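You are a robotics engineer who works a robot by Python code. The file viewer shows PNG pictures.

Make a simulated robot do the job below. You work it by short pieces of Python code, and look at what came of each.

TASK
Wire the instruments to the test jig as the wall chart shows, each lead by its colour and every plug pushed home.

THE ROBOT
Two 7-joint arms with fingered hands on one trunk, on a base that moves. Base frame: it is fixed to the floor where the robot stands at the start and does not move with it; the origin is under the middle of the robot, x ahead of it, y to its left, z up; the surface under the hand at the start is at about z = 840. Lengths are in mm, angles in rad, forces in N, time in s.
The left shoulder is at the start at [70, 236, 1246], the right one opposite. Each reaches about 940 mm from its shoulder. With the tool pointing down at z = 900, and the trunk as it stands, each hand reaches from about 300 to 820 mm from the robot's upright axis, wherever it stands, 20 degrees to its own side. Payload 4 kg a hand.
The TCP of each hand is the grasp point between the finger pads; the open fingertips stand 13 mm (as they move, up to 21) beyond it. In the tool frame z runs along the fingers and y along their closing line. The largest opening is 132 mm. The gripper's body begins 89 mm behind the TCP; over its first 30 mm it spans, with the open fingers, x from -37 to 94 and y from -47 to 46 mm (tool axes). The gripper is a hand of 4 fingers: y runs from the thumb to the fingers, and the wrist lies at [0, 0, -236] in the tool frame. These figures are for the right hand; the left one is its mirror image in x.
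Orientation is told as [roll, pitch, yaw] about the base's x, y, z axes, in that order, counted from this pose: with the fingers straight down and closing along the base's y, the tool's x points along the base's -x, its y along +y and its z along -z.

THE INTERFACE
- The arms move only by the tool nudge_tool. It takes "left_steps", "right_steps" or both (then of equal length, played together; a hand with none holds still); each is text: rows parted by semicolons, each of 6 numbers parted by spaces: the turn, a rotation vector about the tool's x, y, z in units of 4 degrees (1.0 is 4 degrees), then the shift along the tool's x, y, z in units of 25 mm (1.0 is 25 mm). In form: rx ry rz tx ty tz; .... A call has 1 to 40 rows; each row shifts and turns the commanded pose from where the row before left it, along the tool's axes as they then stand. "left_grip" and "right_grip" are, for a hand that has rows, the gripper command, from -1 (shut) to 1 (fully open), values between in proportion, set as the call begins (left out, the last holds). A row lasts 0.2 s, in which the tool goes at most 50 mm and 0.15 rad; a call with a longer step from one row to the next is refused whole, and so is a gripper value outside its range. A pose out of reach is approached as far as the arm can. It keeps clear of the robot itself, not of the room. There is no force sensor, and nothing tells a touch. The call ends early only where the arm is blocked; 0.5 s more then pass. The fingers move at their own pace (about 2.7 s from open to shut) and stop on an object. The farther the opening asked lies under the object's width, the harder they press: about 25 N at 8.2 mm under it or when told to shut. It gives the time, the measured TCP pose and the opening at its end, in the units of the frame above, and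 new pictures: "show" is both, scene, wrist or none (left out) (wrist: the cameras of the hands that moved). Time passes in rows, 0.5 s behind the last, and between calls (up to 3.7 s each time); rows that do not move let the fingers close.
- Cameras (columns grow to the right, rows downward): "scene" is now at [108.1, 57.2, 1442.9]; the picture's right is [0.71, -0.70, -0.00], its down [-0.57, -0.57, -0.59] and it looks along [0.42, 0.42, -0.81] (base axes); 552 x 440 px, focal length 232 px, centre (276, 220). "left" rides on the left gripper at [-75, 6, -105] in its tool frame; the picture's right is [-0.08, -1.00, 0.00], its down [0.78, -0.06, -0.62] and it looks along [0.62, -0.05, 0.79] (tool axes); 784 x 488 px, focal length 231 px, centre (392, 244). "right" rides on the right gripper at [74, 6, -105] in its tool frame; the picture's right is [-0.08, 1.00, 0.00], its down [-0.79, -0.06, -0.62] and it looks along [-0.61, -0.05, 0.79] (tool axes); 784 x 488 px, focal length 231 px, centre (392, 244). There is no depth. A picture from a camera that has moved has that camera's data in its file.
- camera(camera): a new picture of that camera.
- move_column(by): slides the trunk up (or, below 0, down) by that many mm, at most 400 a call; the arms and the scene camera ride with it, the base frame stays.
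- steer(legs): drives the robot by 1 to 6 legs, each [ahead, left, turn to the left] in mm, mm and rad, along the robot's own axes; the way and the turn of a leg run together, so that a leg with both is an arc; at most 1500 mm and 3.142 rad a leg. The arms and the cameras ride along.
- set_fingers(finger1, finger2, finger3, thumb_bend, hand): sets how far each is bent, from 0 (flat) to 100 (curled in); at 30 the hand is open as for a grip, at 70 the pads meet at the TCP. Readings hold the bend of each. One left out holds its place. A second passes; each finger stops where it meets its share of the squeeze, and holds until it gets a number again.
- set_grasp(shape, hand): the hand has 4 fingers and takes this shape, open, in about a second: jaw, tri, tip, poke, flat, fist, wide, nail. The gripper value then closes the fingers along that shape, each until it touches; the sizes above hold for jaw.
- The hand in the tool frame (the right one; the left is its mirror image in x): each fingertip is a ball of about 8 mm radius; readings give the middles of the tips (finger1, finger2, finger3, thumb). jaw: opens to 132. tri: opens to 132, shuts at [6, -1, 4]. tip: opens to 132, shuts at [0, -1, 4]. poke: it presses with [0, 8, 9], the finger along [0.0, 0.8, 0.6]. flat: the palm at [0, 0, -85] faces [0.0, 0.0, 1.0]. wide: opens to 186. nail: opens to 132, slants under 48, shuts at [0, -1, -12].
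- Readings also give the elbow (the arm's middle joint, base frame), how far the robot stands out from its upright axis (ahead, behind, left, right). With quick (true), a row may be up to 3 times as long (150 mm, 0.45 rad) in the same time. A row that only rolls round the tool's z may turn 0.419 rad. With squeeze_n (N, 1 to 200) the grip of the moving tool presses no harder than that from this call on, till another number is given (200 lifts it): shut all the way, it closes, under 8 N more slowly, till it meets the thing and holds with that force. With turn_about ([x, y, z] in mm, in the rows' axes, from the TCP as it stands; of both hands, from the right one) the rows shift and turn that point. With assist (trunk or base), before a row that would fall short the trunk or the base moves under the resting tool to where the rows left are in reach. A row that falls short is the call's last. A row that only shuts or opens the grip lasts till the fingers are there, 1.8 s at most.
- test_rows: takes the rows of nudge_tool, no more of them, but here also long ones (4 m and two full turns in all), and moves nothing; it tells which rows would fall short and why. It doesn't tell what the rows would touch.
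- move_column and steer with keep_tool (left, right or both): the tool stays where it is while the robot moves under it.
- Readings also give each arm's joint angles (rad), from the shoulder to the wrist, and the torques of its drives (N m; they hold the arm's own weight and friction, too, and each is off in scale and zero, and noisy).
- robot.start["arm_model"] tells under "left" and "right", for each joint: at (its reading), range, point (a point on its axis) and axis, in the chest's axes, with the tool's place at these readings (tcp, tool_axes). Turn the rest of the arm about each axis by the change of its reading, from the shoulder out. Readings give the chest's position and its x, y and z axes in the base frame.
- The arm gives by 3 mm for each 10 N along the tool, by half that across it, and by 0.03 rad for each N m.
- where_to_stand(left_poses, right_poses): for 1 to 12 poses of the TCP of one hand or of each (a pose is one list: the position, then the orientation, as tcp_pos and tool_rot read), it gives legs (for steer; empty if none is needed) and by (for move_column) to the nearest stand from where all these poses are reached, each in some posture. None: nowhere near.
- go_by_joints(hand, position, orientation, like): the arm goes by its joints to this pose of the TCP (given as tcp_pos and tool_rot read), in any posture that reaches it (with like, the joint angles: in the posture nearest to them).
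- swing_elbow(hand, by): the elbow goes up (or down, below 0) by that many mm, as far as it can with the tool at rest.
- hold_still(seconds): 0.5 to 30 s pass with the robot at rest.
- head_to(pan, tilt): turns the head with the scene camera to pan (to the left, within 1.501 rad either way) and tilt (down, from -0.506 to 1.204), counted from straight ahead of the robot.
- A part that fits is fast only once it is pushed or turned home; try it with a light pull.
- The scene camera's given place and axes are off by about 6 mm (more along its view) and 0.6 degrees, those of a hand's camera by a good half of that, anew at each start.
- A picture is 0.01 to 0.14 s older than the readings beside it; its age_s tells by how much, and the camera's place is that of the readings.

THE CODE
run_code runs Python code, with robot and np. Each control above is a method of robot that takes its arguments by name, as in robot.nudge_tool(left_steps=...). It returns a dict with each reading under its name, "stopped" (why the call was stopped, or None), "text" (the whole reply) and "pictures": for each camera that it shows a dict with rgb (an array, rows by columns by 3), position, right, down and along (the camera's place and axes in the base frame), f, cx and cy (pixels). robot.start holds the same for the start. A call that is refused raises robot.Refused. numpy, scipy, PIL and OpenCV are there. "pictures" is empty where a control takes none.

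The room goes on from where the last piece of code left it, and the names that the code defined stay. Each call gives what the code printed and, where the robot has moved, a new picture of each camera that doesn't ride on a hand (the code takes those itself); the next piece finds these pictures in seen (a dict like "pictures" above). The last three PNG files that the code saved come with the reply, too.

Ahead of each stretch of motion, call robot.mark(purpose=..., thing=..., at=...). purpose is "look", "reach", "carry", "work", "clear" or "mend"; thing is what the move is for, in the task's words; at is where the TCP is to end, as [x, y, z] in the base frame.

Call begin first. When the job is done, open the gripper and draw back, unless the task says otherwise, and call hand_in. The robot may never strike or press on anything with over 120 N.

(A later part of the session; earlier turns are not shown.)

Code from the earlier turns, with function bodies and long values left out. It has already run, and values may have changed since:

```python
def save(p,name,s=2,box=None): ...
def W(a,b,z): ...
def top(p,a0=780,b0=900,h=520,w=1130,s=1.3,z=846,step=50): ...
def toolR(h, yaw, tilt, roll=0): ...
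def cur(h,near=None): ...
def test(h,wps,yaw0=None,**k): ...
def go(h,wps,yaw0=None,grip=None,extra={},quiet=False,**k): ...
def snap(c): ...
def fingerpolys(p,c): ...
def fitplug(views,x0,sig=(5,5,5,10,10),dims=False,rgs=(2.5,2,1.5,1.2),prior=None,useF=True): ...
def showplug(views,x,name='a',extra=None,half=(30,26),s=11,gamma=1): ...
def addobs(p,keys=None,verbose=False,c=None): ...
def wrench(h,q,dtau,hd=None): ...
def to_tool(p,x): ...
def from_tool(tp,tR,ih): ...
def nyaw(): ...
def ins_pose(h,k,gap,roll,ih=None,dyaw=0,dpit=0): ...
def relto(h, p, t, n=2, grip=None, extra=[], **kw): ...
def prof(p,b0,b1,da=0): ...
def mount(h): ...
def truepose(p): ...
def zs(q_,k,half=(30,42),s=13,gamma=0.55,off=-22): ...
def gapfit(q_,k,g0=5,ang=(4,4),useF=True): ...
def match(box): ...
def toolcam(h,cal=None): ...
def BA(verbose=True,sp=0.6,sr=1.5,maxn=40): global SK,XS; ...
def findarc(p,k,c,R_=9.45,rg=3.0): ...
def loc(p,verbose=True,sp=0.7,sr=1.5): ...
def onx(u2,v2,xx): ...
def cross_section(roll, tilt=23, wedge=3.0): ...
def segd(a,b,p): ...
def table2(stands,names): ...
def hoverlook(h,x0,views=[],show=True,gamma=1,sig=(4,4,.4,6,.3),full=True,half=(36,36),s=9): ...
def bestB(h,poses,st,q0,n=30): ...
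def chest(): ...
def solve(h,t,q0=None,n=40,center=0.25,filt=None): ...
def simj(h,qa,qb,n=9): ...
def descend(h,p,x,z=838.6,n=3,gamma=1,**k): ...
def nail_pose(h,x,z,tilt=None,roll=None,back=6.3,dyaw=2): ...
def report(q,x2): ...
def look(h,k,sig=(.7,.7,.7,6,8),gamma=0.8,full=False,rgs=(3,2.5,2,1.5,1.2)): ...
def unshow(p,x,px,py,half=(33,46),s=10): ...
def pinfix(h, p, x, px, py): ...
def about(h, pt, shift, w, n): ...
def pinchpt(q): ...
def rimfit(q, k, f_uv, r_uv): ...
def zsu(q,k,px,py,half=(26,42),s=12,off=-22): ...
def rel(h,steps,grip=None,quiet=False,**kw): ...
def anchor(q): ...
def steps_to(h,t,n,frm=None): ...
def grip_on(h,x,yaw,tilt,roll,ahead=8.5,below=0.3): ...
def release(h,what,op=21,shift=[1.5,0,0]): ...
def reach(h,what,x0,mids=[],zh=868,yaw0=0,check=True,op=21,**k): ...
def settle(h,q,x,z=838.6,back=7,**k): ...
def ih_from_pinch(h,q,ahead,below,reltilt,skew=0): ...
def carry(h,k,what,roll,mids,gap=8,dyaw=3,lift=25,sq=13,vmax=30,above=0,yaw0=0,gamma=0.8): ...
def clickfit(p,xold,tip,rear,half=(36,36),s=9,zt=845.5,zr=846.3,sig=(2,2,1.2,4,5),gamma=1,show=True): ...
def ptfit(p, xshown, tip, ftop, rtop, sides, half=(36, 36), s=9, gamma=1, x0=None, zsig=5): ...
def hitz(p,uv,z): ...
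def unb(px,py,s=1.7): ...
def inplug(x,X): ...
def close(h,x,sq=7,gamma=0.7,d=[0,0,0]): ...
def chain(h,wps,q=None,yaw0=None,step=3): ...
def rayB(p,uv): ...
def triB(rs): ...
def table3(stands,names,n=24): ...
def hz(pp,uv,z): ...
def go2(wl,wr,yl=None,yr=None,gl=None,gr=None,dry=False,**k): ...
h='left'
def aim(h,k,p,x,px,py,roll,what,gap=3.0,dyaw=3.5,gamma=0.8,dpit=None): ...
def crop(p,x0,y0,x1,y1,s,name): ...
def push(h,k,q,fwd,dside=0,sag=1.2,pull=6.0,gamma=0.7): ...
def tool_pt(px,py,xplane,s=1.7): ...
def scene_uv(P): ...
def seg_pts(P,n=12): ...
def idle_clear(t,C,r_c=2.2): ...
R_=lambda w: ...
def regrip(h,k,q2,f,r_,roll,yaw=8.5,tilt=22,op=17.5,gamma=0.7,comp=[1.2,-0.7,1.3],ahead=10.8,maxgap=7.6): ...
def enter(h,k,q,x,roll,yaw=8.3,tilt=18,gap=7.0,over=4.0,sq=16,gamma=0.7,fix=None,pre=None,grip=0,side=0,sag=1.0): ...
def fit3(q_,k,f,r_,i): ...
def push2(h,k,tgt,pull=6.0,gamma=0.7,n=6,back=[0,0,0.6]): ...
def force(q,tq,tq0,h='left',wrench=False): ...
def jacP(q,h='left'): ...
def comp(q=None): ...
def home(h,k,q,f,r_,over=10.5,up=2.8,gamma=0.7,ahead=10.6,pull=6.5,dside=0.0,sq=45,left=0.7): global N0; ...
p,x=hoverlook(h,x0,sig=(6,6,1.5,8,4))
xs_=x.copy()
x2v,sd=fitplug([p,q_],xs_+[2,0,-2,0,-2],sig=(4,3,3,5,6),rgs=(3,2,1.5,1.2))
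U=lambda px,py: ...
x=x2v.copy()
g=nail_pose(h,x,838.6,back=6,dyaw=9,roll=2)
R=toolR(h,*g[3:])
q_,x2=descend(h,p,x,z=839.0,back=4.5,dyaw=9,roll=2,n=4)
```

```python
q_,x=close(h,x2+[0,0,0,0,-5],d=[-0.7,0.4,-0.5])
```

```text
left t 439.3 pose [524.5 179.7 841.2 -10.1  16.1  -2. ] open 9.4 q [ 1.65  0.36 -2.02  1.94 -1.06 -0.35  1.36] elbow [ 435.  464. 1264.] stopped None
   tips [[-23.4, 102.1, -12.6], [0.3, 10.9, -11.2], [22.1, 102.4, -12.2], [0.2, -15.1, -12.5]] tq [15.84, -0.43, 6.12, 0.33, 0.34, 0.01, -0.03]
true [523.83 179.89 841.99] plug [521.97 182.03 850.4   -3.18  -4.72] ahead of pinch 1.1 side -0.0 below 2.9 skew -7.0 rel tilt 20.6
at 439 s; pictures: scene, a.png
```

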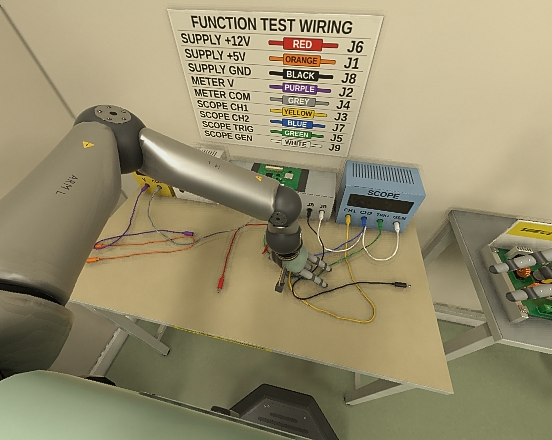

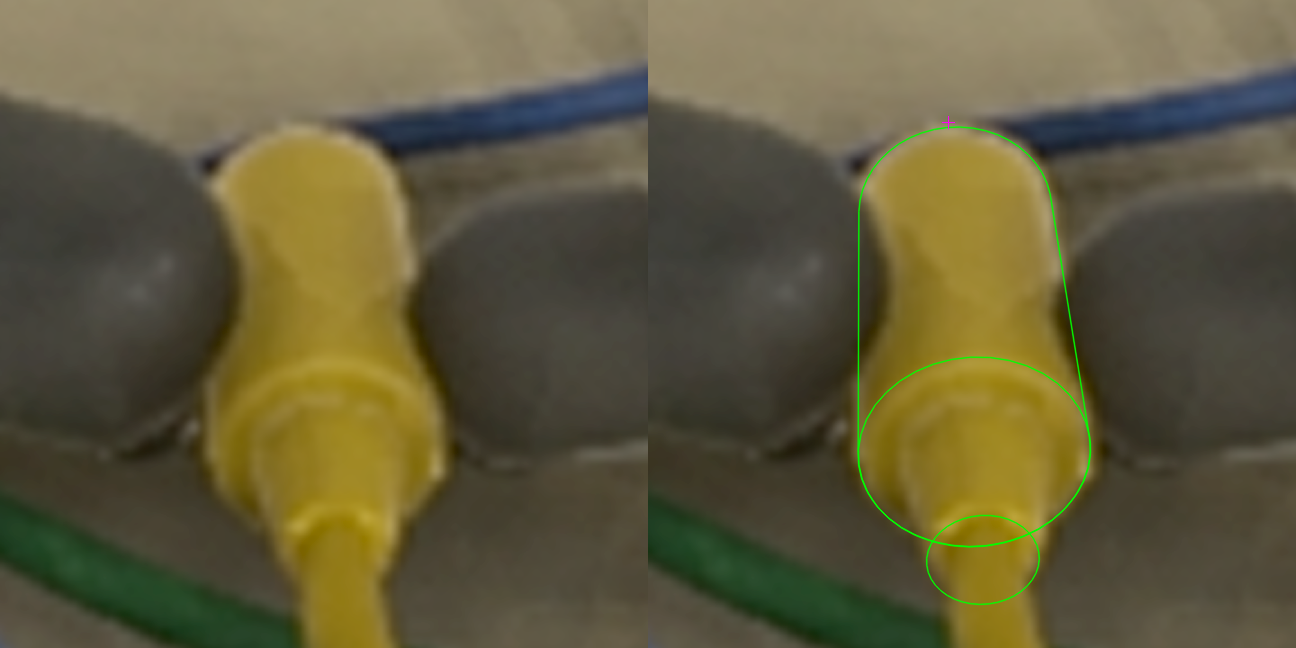

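```python
k='J3';t=ins_pose(h,k,9,-21,dyaw=-3,dpit=-2);print(t)
c0=cur(h,0)
wp=[c0+[0,0,8,0,0,0],c0+[0,0,30,0,0,0],[530,225,925,-5,17,-8],[585,320,940,-6,18,-16],t+[-32,0,25,0,0,0],t]
r=test(h,wp,yaw0=0,vmax=26)
if r['text'].startswith('every row'):
    robot.mark(purpose='carry',thing='yellow plug to J3',at=W(*t[:3]).tolist())
    go(h,wp,yaw0=0,grip=0,extra=dict(squeeze_n=13),vmax=26)
    p,x,e=look(h,k,full=True)
    save(top(snap('scene')),'c',1)
```

```text
[692.83 356.97 878.56 -10.62  21.29 -21.  ]
14 rows
every row is in reach
left fingertips at the last pose, as now bent (base frame): [[526.0, 467.0, 914.0], [534.0, 557.0, 892.0], [568.0, 480.0, 929.0], [530.0, 580.0, 884.0]]
left t 442.7 pose [689.7 356.  876.8 -10.7  21.7 -20.7] open 6.1 q [ 1.61  0.83 -1.97  1.5  -0.69  0.16  0.61] elbow [ 358.  605. 1254.] stopped None
   tips [[-22.7, 83.2, 1.6], [-0.4, 9.8, -10.5], [22.7, 79.1, 3.8], [-0.2, -13.3, -12.2]] tq [18.24, 0.12, 7.42, -0.19, 0.89, 0.02, 0.02]
loc [ 0.2   0.11 -0.47 -0.97  0.1   1.38] {'GND': [0.0, -0.0], 'J2*': [-0.1, 0.0], 'J3*': [0.0, 0.0], 'J4*': [-0.2, 0.0], 'J6*': [0.1, 0.1], 'J8*': [0.1, 0.1]}
moved in hand [-0.19 -0.11 -0.09 -2.63  3.54] sd [0.5  0.19 0.34 0.33 0.71]
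true [690.55 356.41 877.17] plug [688.22 361.11 884.24  -6.4    1.81] ahead of pinch 1.2 side -0.3 below 2.4 skew -3.3 rel tilt 18.3
tip - socket [-11.62  -1.71   0.26]
at 443 s; pictures: scene, a.png, b.png, c.png
```

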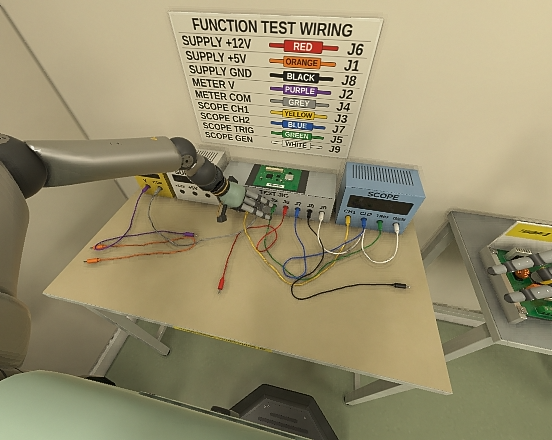

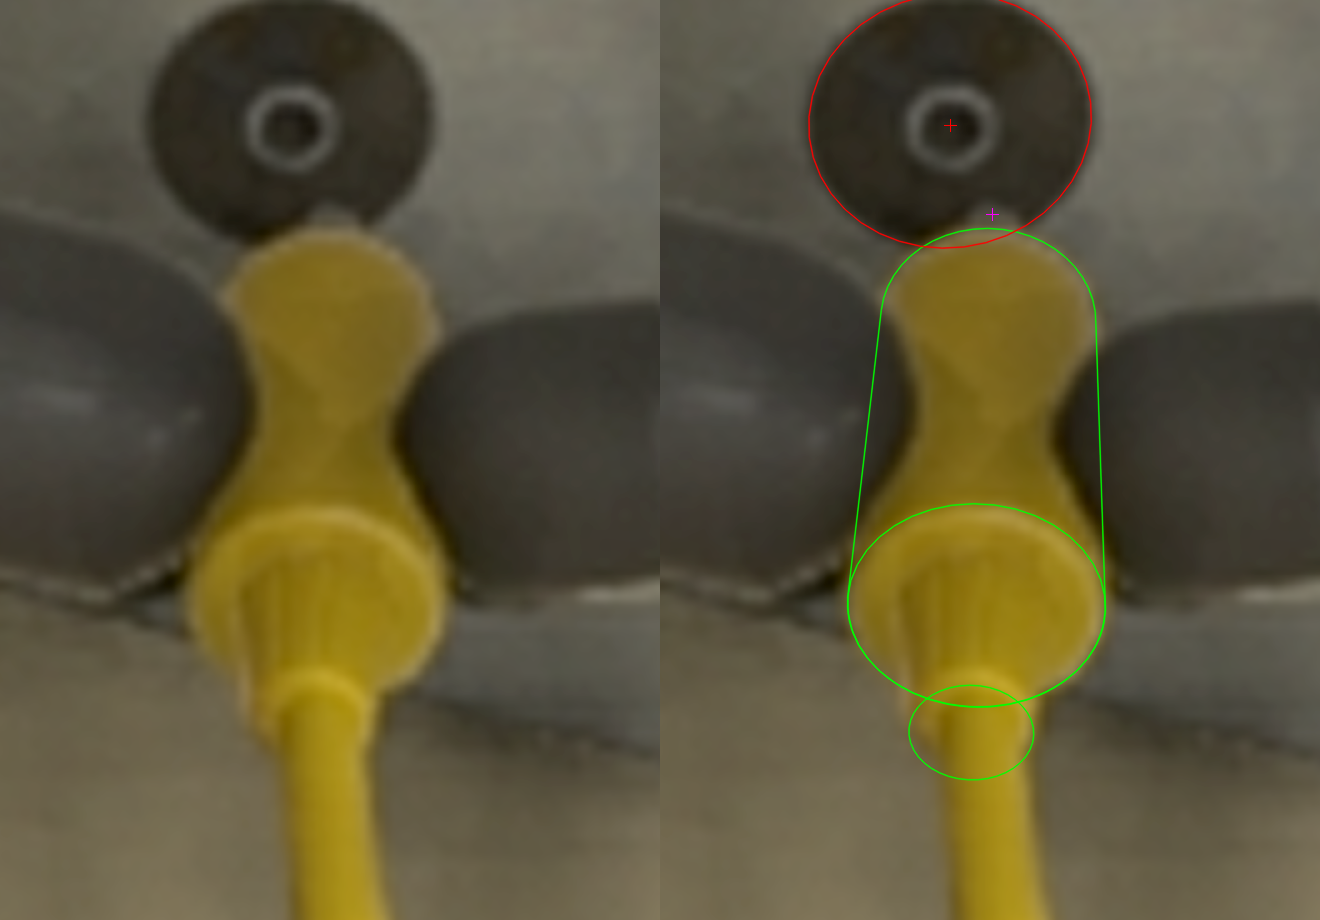

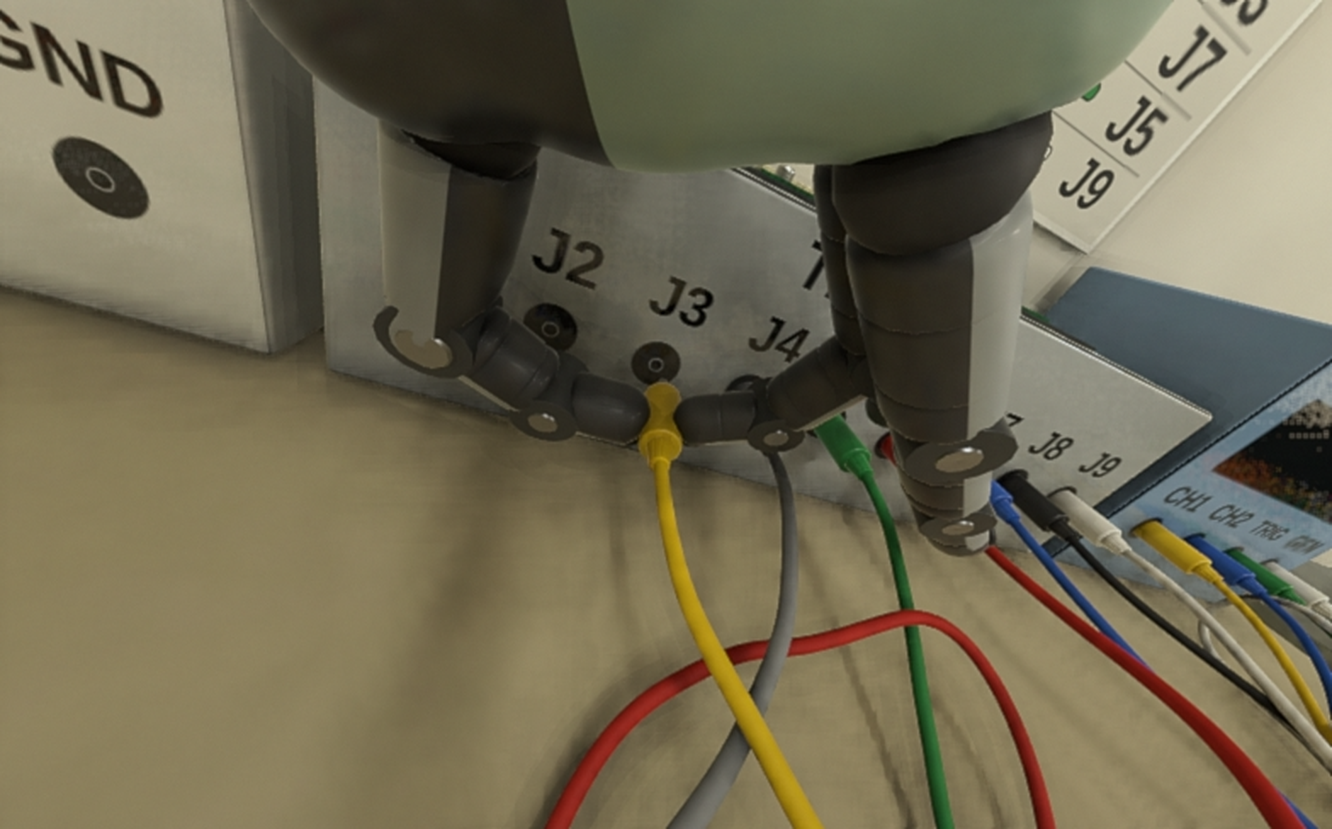

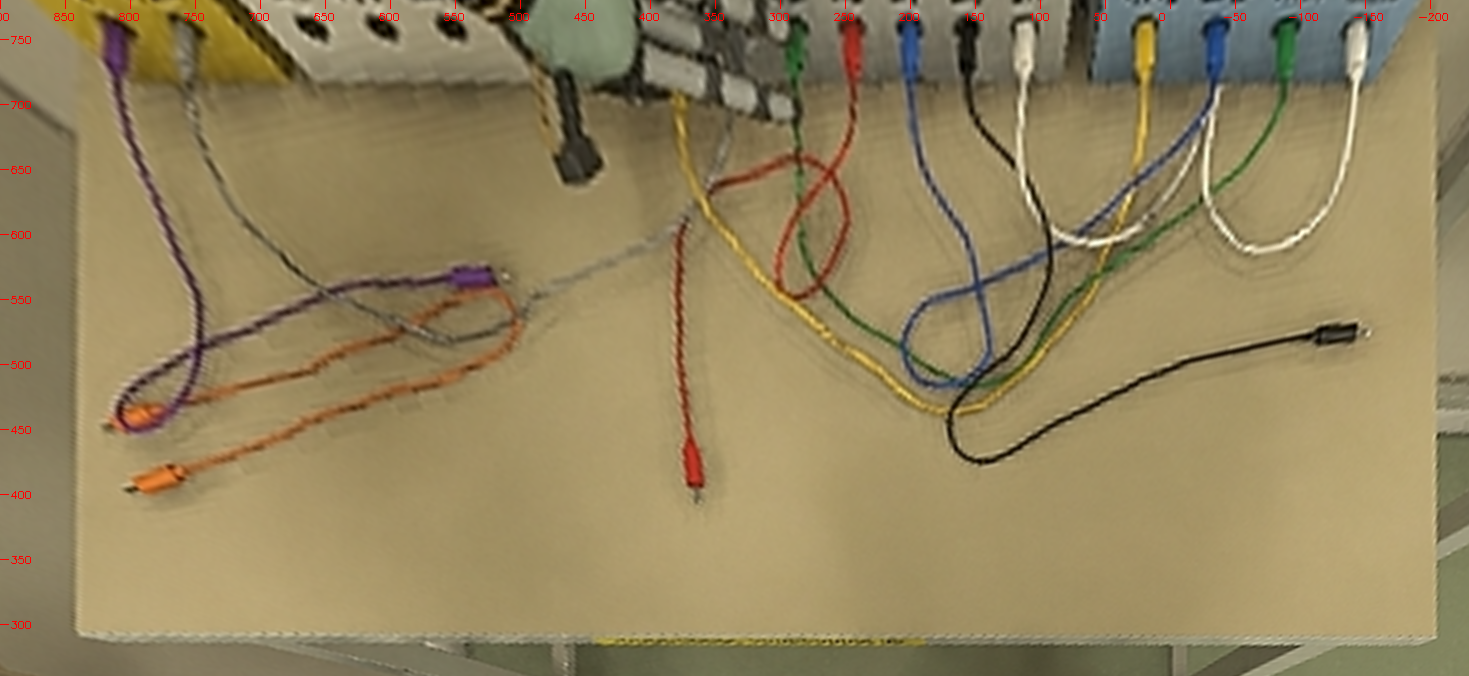

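```python
p,x=aim(h,k,p,x,333,220,-21,'yellow plug into J3',dpit=1.5,dyaw=3.3,gap=4.0)
```

```text
plug [688.22 361.05 884.12  -6.68   1.3 ] tip [714.28 357.99 884.72]
delta [7.75 0.89 0.02] [698.3  357.3  877.2   -8.2   21.78 -21.  ]
left t 443.6 pose [697.6 357.9 877.7  -8.2  21.6 -21.2] open 6.1 q [ 1.6   0.83 -1.96  1.48 -0.69  0.15  0.64] elbow [ 359.  604. 1255.] stopped None
   tips [[-22.7, 83.2, 1.6], [-0.4, 9.8, -10.5], [22.7, 79.1, 3.8], [-0.2, -13.3, -12.2]] tq [18.45, 0.56, 7.39, -0.89, 0.92, -0.34, 0.04]
tip - socket [-4.43  1.75  0.44] [695.32 363.58 884.57  -4.24   1.48]
at 444 s; pictures: scene, a.png
```

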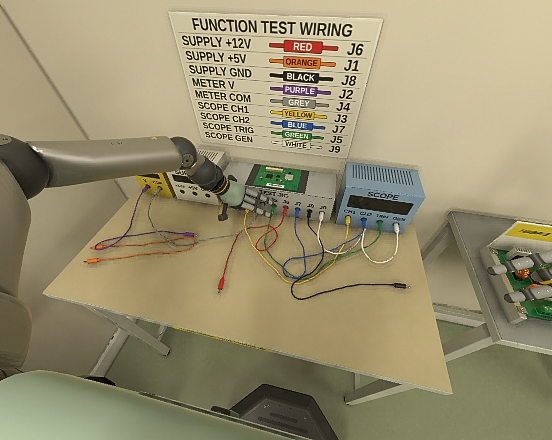

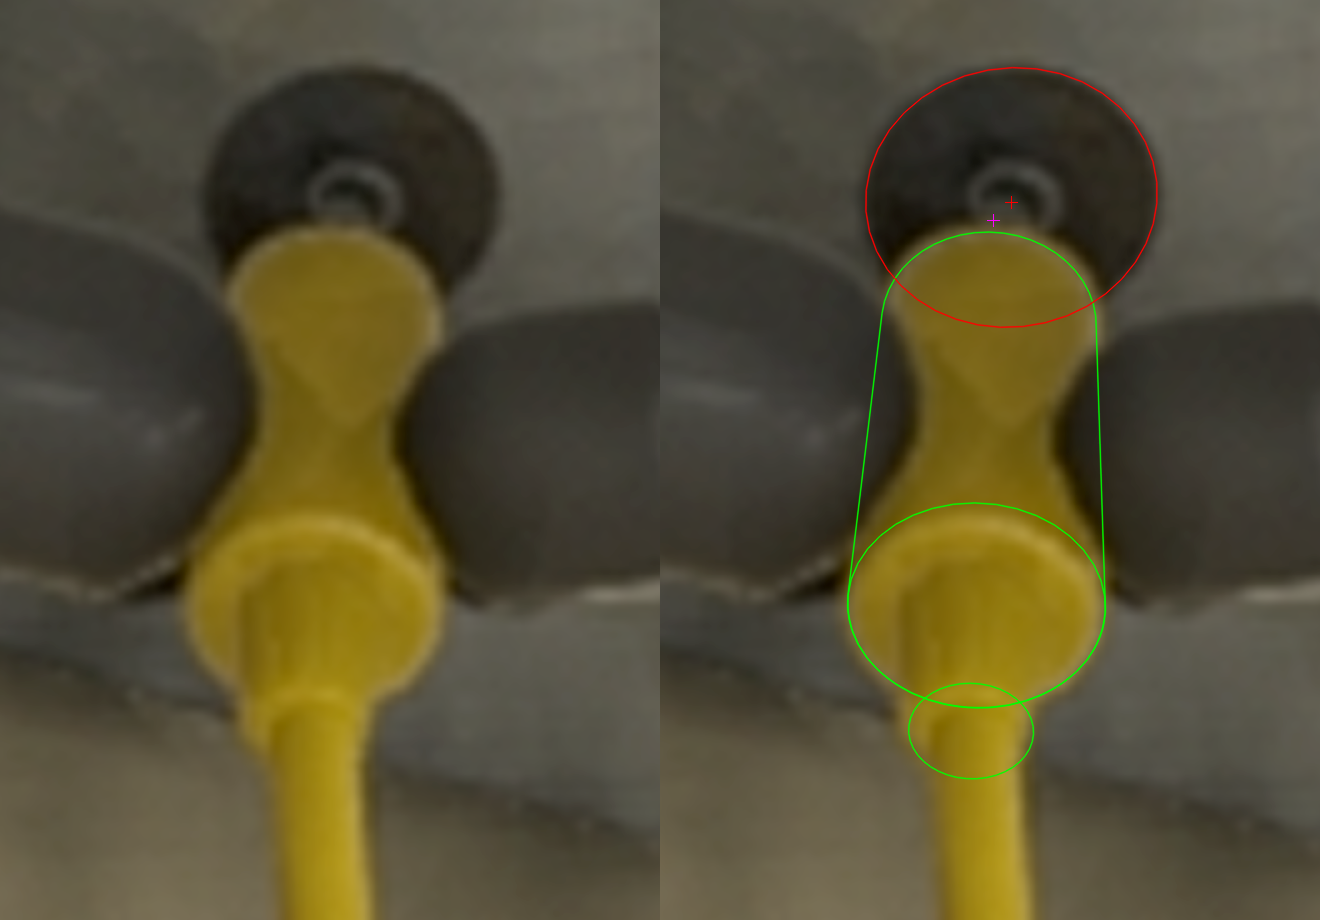

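```python
p2=enter(h,k,p,x,-21,yaw=9.7,tilt=21,gap=8.0,fix=(-1.1,0.0),sag=2.6,sq=17,pre=0)
```

```text
left t 445.4 pose [706.8 356.1 877.9  -9.5  20.6 -20.7] open 6.1 q [ 1.6   0.78 -1.96  1.4  -0.71  0.2   0.62] elbow [ 369.  590. 1251.] stopped None
   tips [[-22.7, 83.2, 1.6], [-0.4, 9.8, -10.5], [22.7, 79.1, 3.8], [-0.5, -14.5, -12.8]] tq [23.99, -1.32, 10.27, -3.85, 2.98, -1.78, -0.1]
[707.11 357.1  878.14] cmd [710.98 355.49 880.46] [18.0, 74.0, 25.0, 89.0]
at 445 s; pictures: scene, a.png
```

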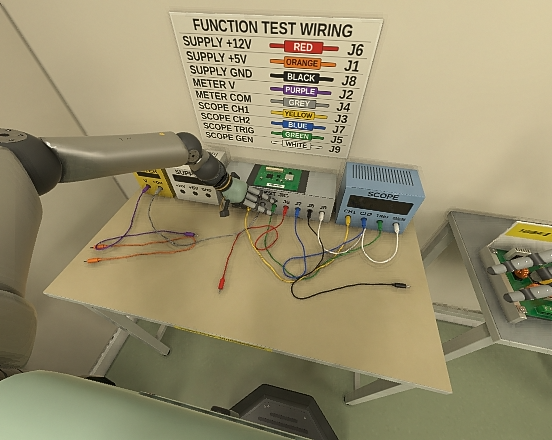

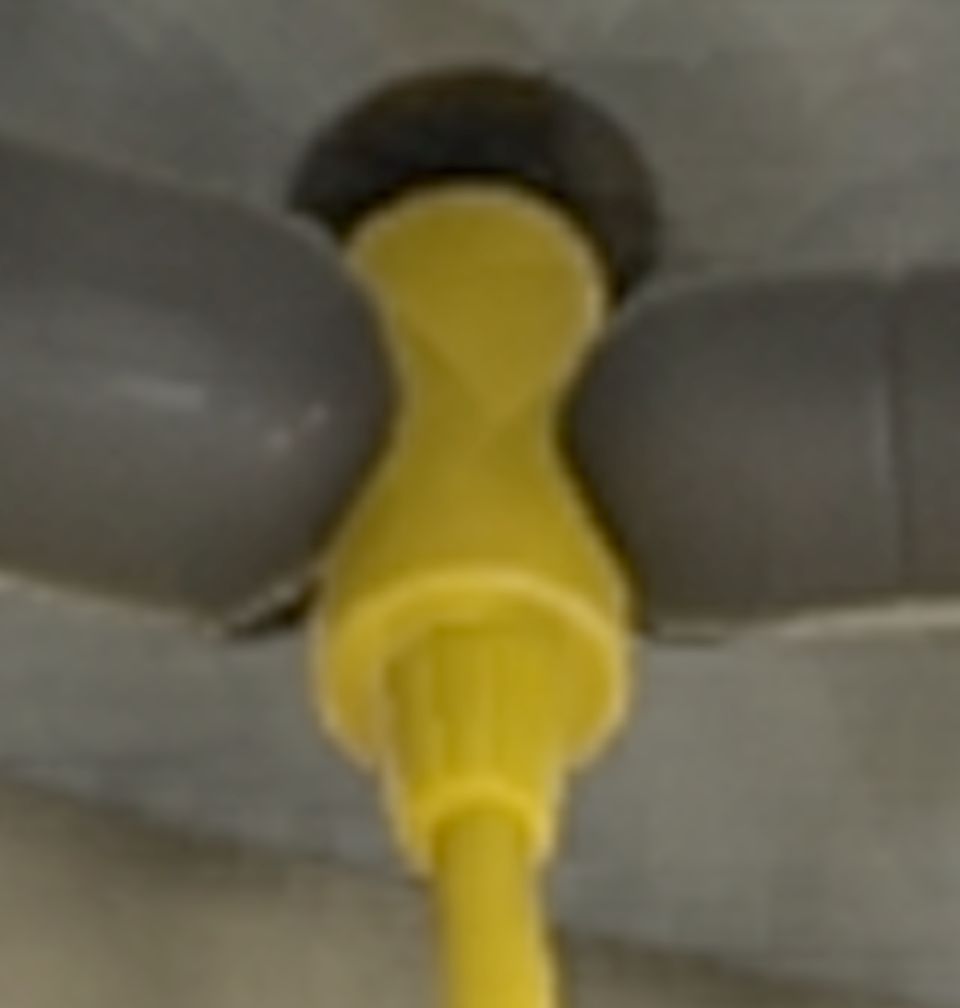

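```python
p4=regrip(h,k,p2,(478,187),(473,580),-21)
```

```text
gap 4.9 yaw -1.9 pitch 5.8 res [ 0.16 -0.   -0.01  0.  ]
true [707.11 357.1  878.14] plug [707.88 360.49 882.96  -1.9    5.83] ahead of pinch 3.9 side 0.4 below 5.6 skew -4.9 rel tilt 12.3
left t 447.2 pose [703.2 355.  874.3  -8.7  21.7 -20.6] open 18.2 q [ 1.59  0.81 -1.95  1.45 -0.69  0.15  0.63] elbow [ 364.  600. 1247.] stopped None
   tips [[-23.6, 94.1, -5.6], [0.5, 15.9, -10.8], [23.1, 98.5, -7.7], [-0.2, -19.0, -13.1]] tq [18.21, -0.28, 7.24, -0.71, 0.82, 0.27, -0.05]
true [703.49 355.53 874.64] miss [-2.64 -0.55 -1.03]
at 447 s; pictures: scene, a.png
```

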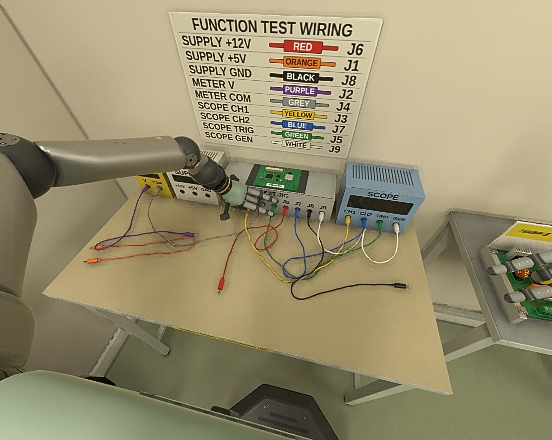

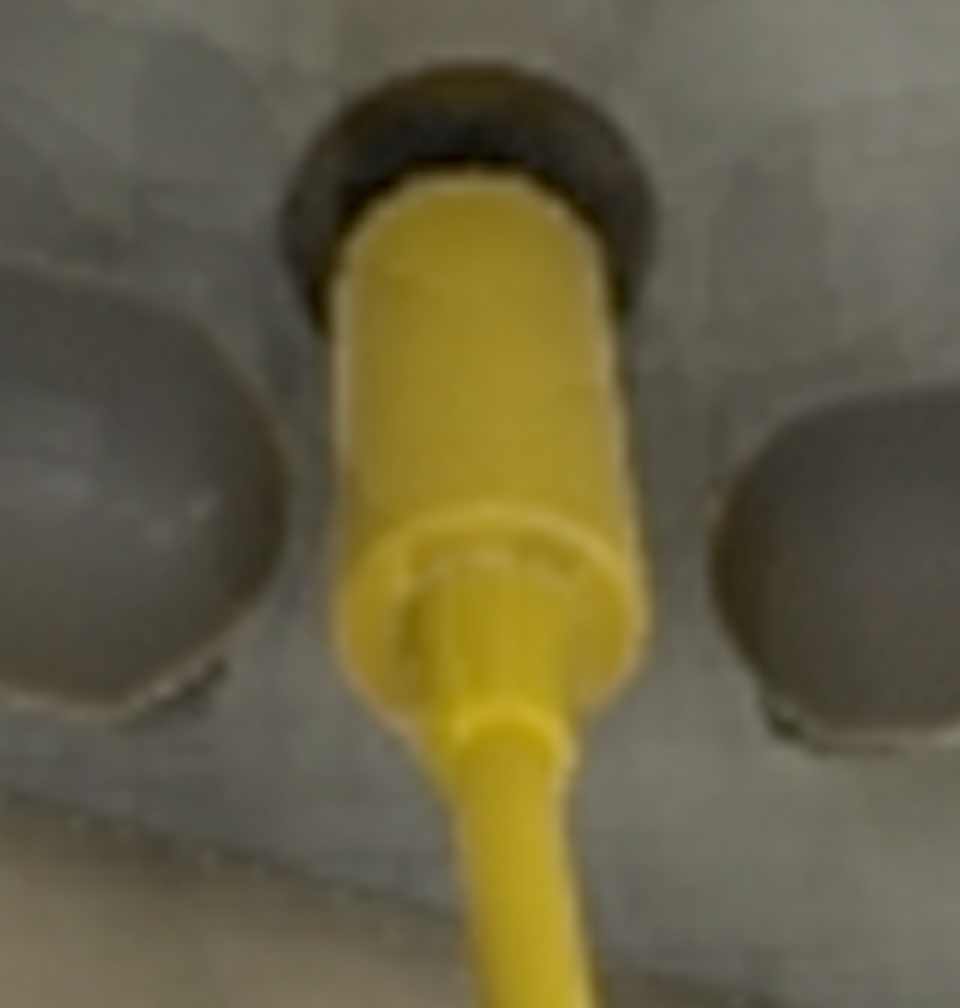

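```python
p6,p8=home(h,k,p4,(470,171),(490,514),ahead=10.9,dside=-0.3)
```

```text
gap 4.3 yaw -0.3 pitch 4.0 res [-0.03  0.    0.   -0.  ]
true [703.49 355.53 874.64] plug [708.4  359.97 883.57  -0.26   4.02] ahead of pinch 8.3 side 0.1 below 2.0 skew -6.4 rel tilt 14.9
fix [-2.21 -0.13 -0.66]
held at [701.21 355.35 872.51] wanted [701.28 355.39 873.98] [18.0, 74.0, 0.0, 91.0]
pushed to [708.51 355.07 872.03] cmd [717.78 355.07 875.31] advance 7.3 of 6.1 [18.0, 74.0, 0.0, 91.0] force [16.8  0.5  2.3]
pulled [706.22 354.68 873.35] force [-11.3  -0.9   5.2]
at 453 s; pictures: scene, a.png
```

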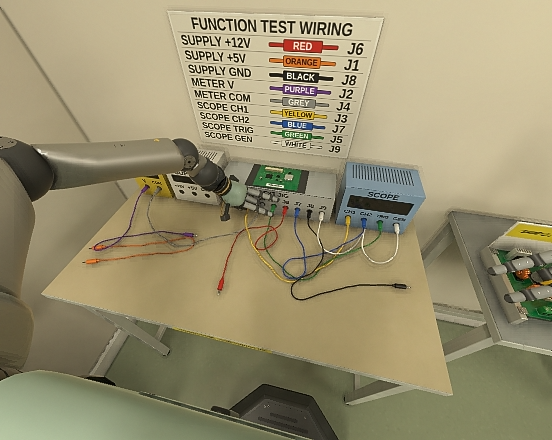

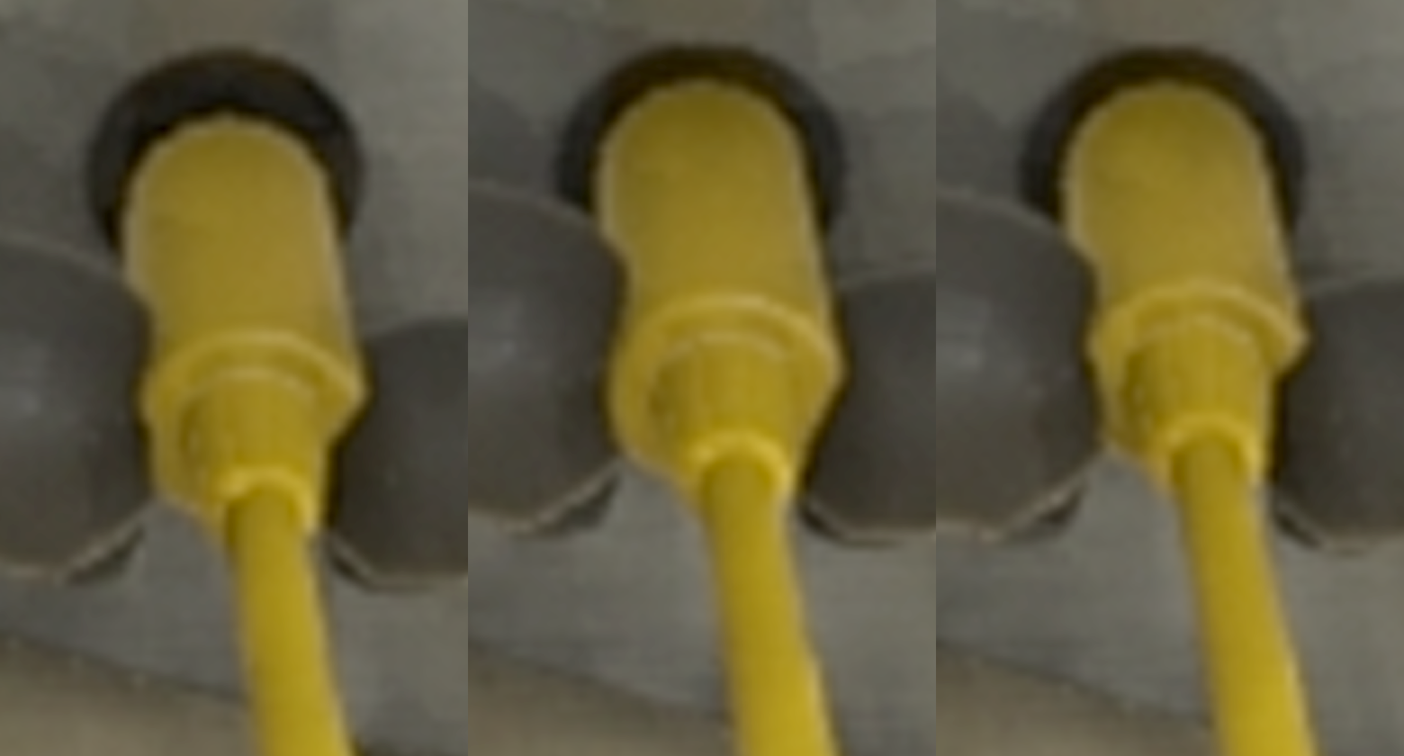

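```python
s_=snap('scene');save(top(s_,a0=640,b0=680,h=200,w=260,s=4.5),'c',1)
x0=np.array([572,533,846.3,-88,1.0])
g=nail_pose(h,x0,876,dyaw=4);g[1]+=8;print(g)
c0=cur(h,0)
wp=[c0+[-24,0,42,0,-2,1],[625,440,935,-45,17,-10],g+[5,-15,25,10,0,0],g]
release(h,'yellow plug',op=18,shift=[4.5,0,0])
robot.mark(purpose='reach',thing='purple plug',at=W(g[0],g[1],838.5).tolist())
go(h,wp,yaw0=0,grip=19,wmax=0.146)
p,x=hoverlook(h,x0,sig=(6,6,.4,8,.3))
```

```text
[570.39 544.17 876.   -92.    16.    -3.  ]
left t 457.3 pose [569.8 545.1 876.  -92.4  16.3  -3. ] open 18.8 q [ 1.81  1.   -2.19  1.37 -1.13  0.49 -1.2 ] elbow [ 313.  644. 1279.] stopped None
   tips [[-23.0, 102.2, -12.2], [0.1, 17.0, -11.4], [22.6, 103.6, -11.3], [-0.3, -18.8, -12.7]] tq [16.14, -2.69, 6.29, -1.36, 0.1, 0.38, -0.01]
loc [ 0.56 -0.19 -0.22 -0.55  0.19  0.76] {'P5*': [-0.1, -0.1], 'GND': [0.0, 0.0], 'J1*': [0.5, -0.0]}
plug [575.35 532.49 846.63 -86.69   0.94] [0.04 0.41 0.33 0.26 0.29] vs guess [ 3.35 -0.51  0.33  1.31 -0.06]
at 457 s; pictures: scene, c.png, a.png, b.png
```

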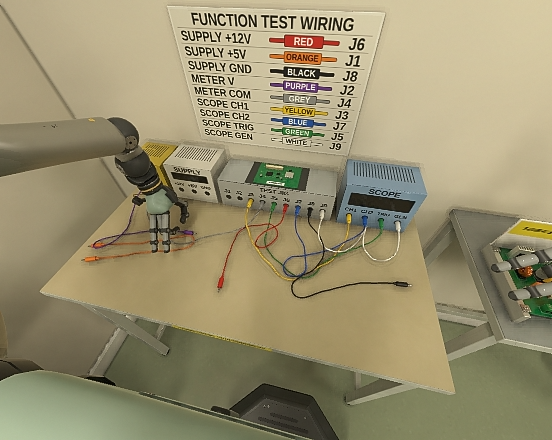

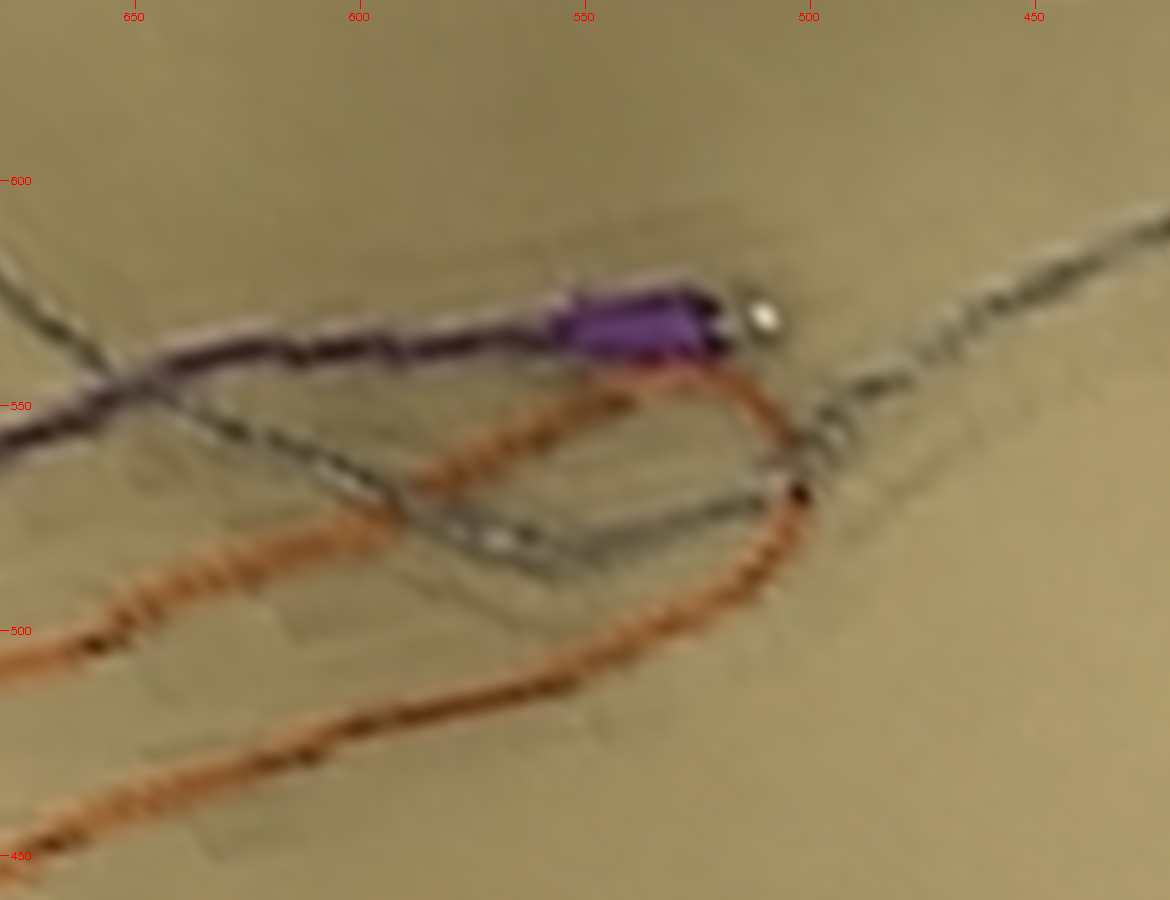

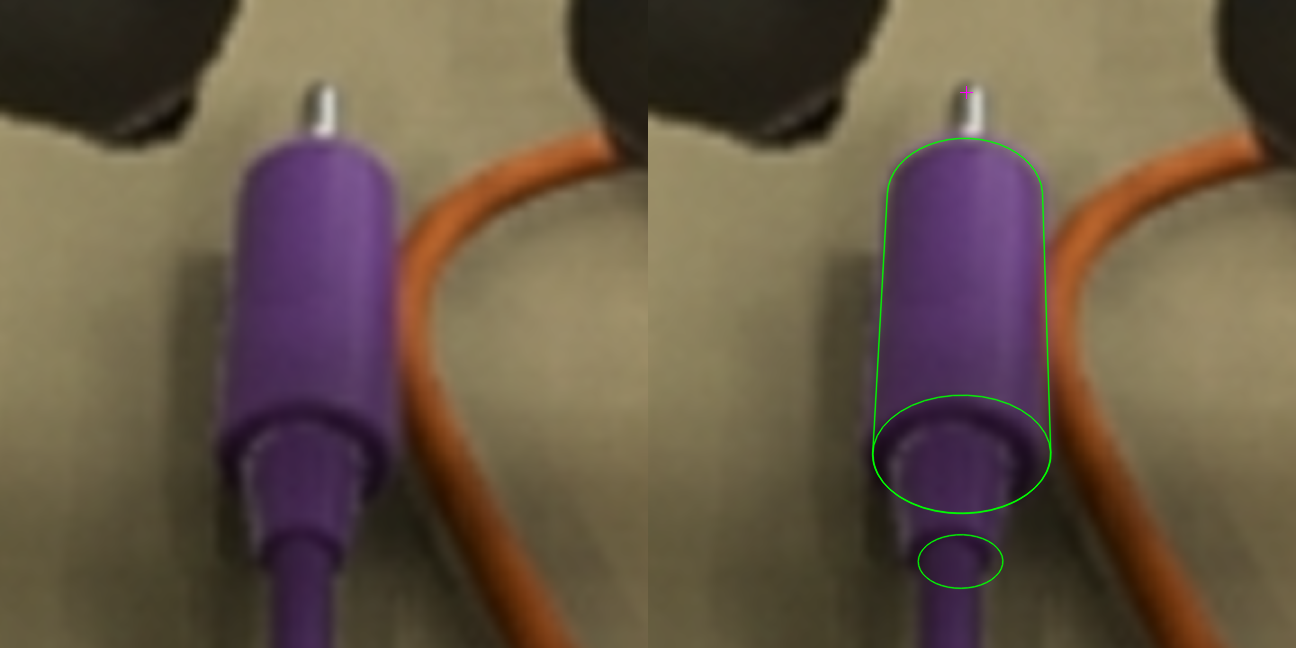

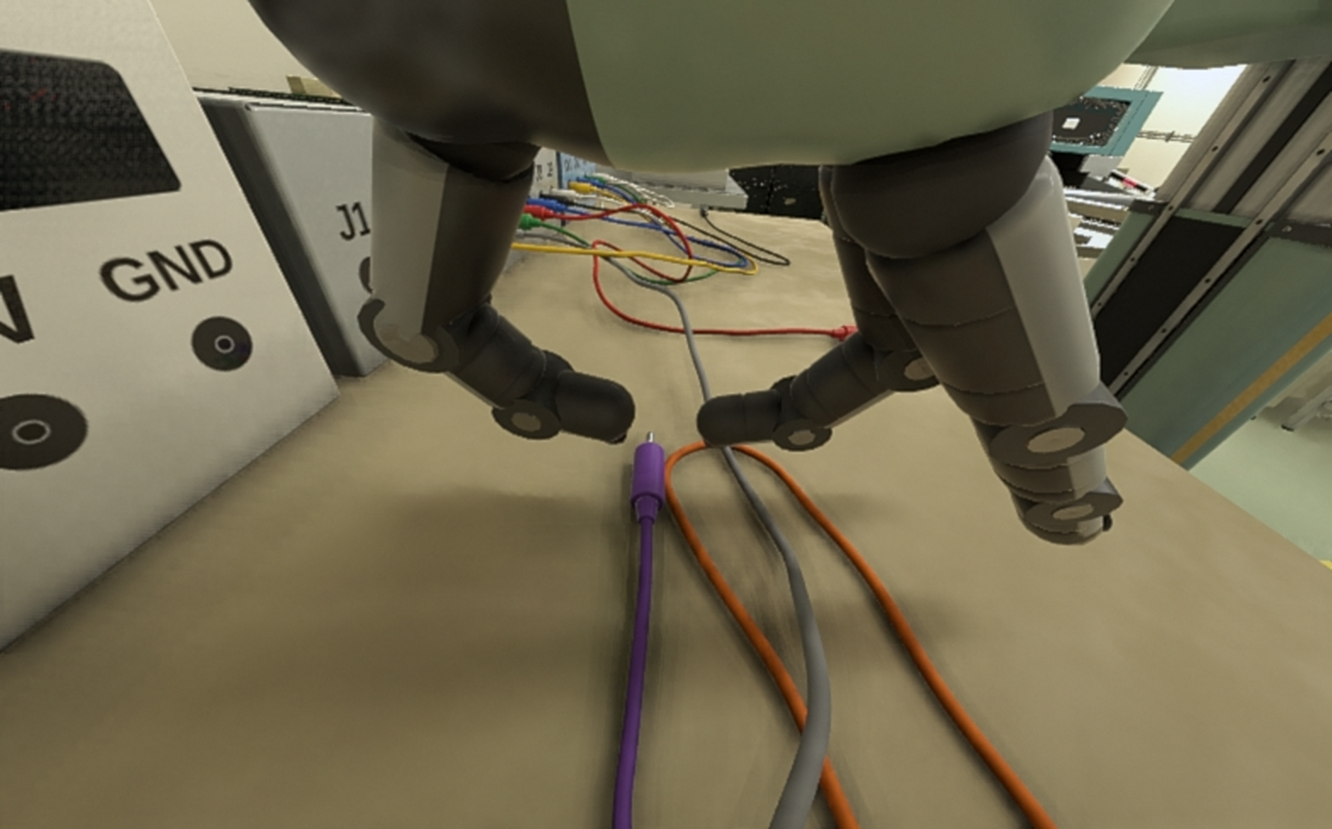

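```python
anchor(p)
g=nail_pose(h,x,838.7,back=7.3,dyaw=0,roll=3);nrm=np.array([-np.sin(np.radians(x[3])),np.cos(np.radians(x[3])),0]);print(nrm,g)
w1=g.copy();w1[2]=851
w2=g.copy();w2[2]=844.3;w2[:3]+=nrm*1.5
w3=g.copy();w3[2]=844.0;w3[:3]+=nrm*17
w4=g.copy();w4[:3]+=nrm*13
rel(h,steps_to(h,w1,2)+steps_to(h,w2,1,R_(w1))+steps_to(h,w3,3,R_(w2))+steps_to(h,w4,2,R_(w3)))
q=loc(snap(h),False);x2,sd=fitplug([q],x+np.r_[nrm*12,5,0],sig=(4,3,.4,8,.3),rgs=(4,3,2,1.5,1.2));report(q,x2)
showplug([q],x2,'a',half=(36,36),s=9,gamma=0.8);save(q['rgb'][::-1,::-1],'b',1.7)
```

```text
[1.   0.06 0.  ] [573.84 536.54 838.7  -86.69  16.    -3.  ]
left t 459.1 pose [585.3 539.8 839.  -86.4  15.7  -3.1] open 18.8 q [ 1.7   0.96 -2.15  1.31 -1.04  0.46 -1.1 ] elbow [ 323.  637. 1260.] stopped None
   tips [[-23.0, 102.2, -12.2], [0.1, 17.0, -11.4], [22.6, 103.6, -11.3], [-0.3, -18.8, -12.7]] tq [16.11, -0.86, 5.69, -1.1, -0.18, -0.03, -0.07]
true [585.81 539.97 839.05] plug [586.83 533.26 846.59 -81.94   0.96] ahead of pinch 10.0 side 0.7 below 4.2 skew -4.4 rel tilt 14.5
at 459 s; pictures: scene, a.png, b.png
```

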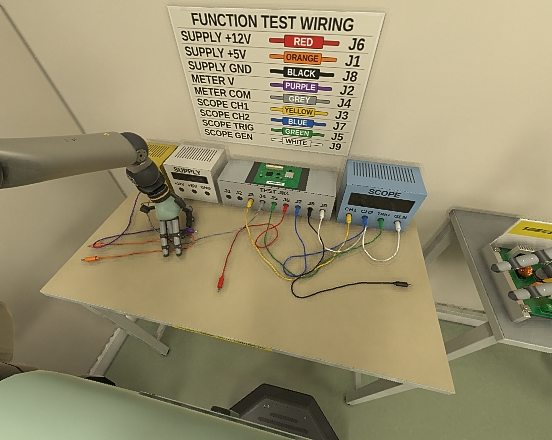

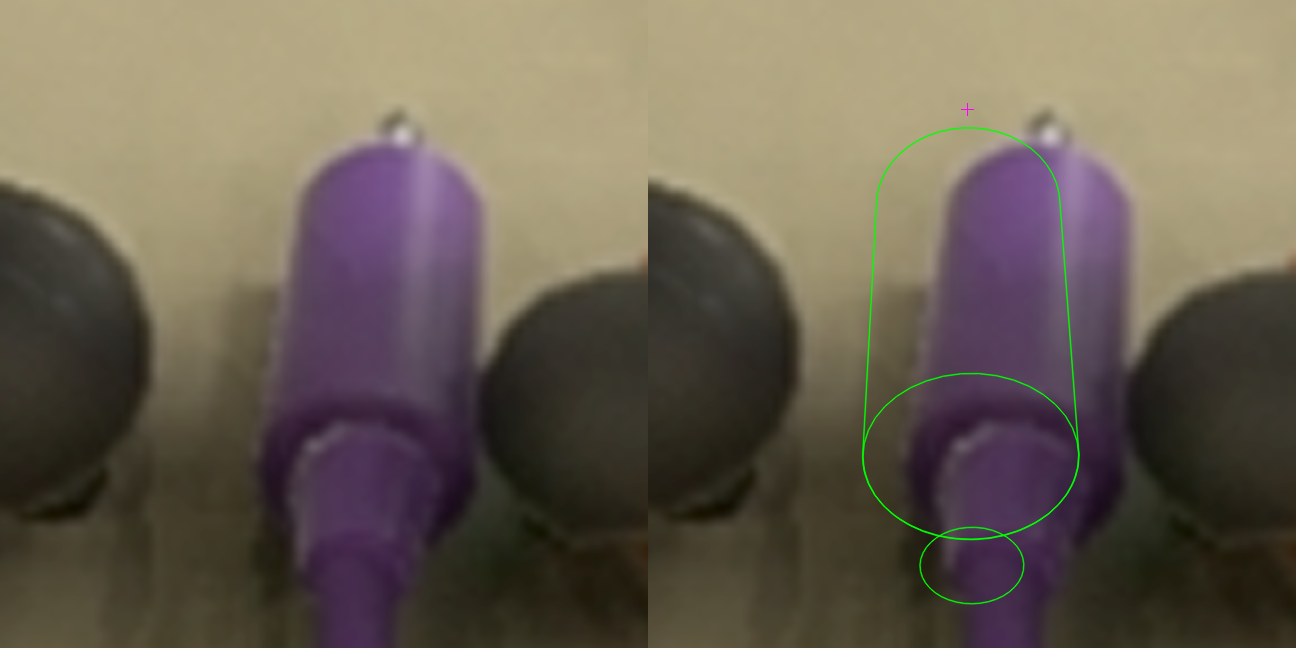

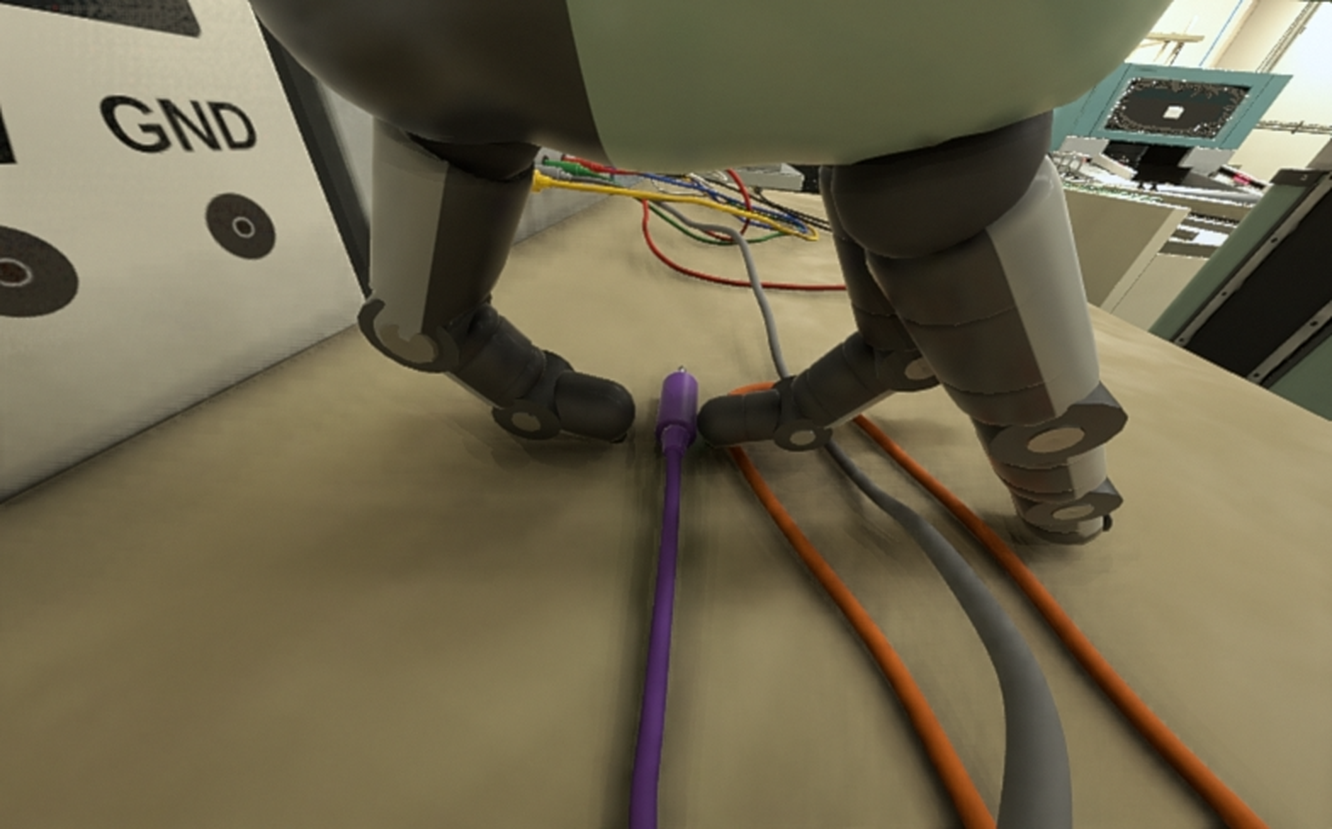

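```python
xs_=x2.copy()
x2=ptfit(q,xs_,(402,130),(392,143),(368,392),[(299,215),(262,450),(484,215),(478,450)],zsig=0.4,x0=np.r_[583,534,846.3,-87,1]);report(q,x2)
```

```text
plug [582.95 534.07 846.36 -86.84   0.72] sd [0.1  0.61 0.38 0.35 0.45] res [ 0.35  0.61 -0.89  0.27  0.29 -0.03 -0.17  0.13  0.16 -0.03]
true [585.81 539.97 839.05] plug [582.95 534.07 846.36 -86.84   0.72] ahead of pinch 9.1 side 3.7 below 4.5 skew 0.5 rel tilt 15.1
at 459 s; pictures: a.png
```

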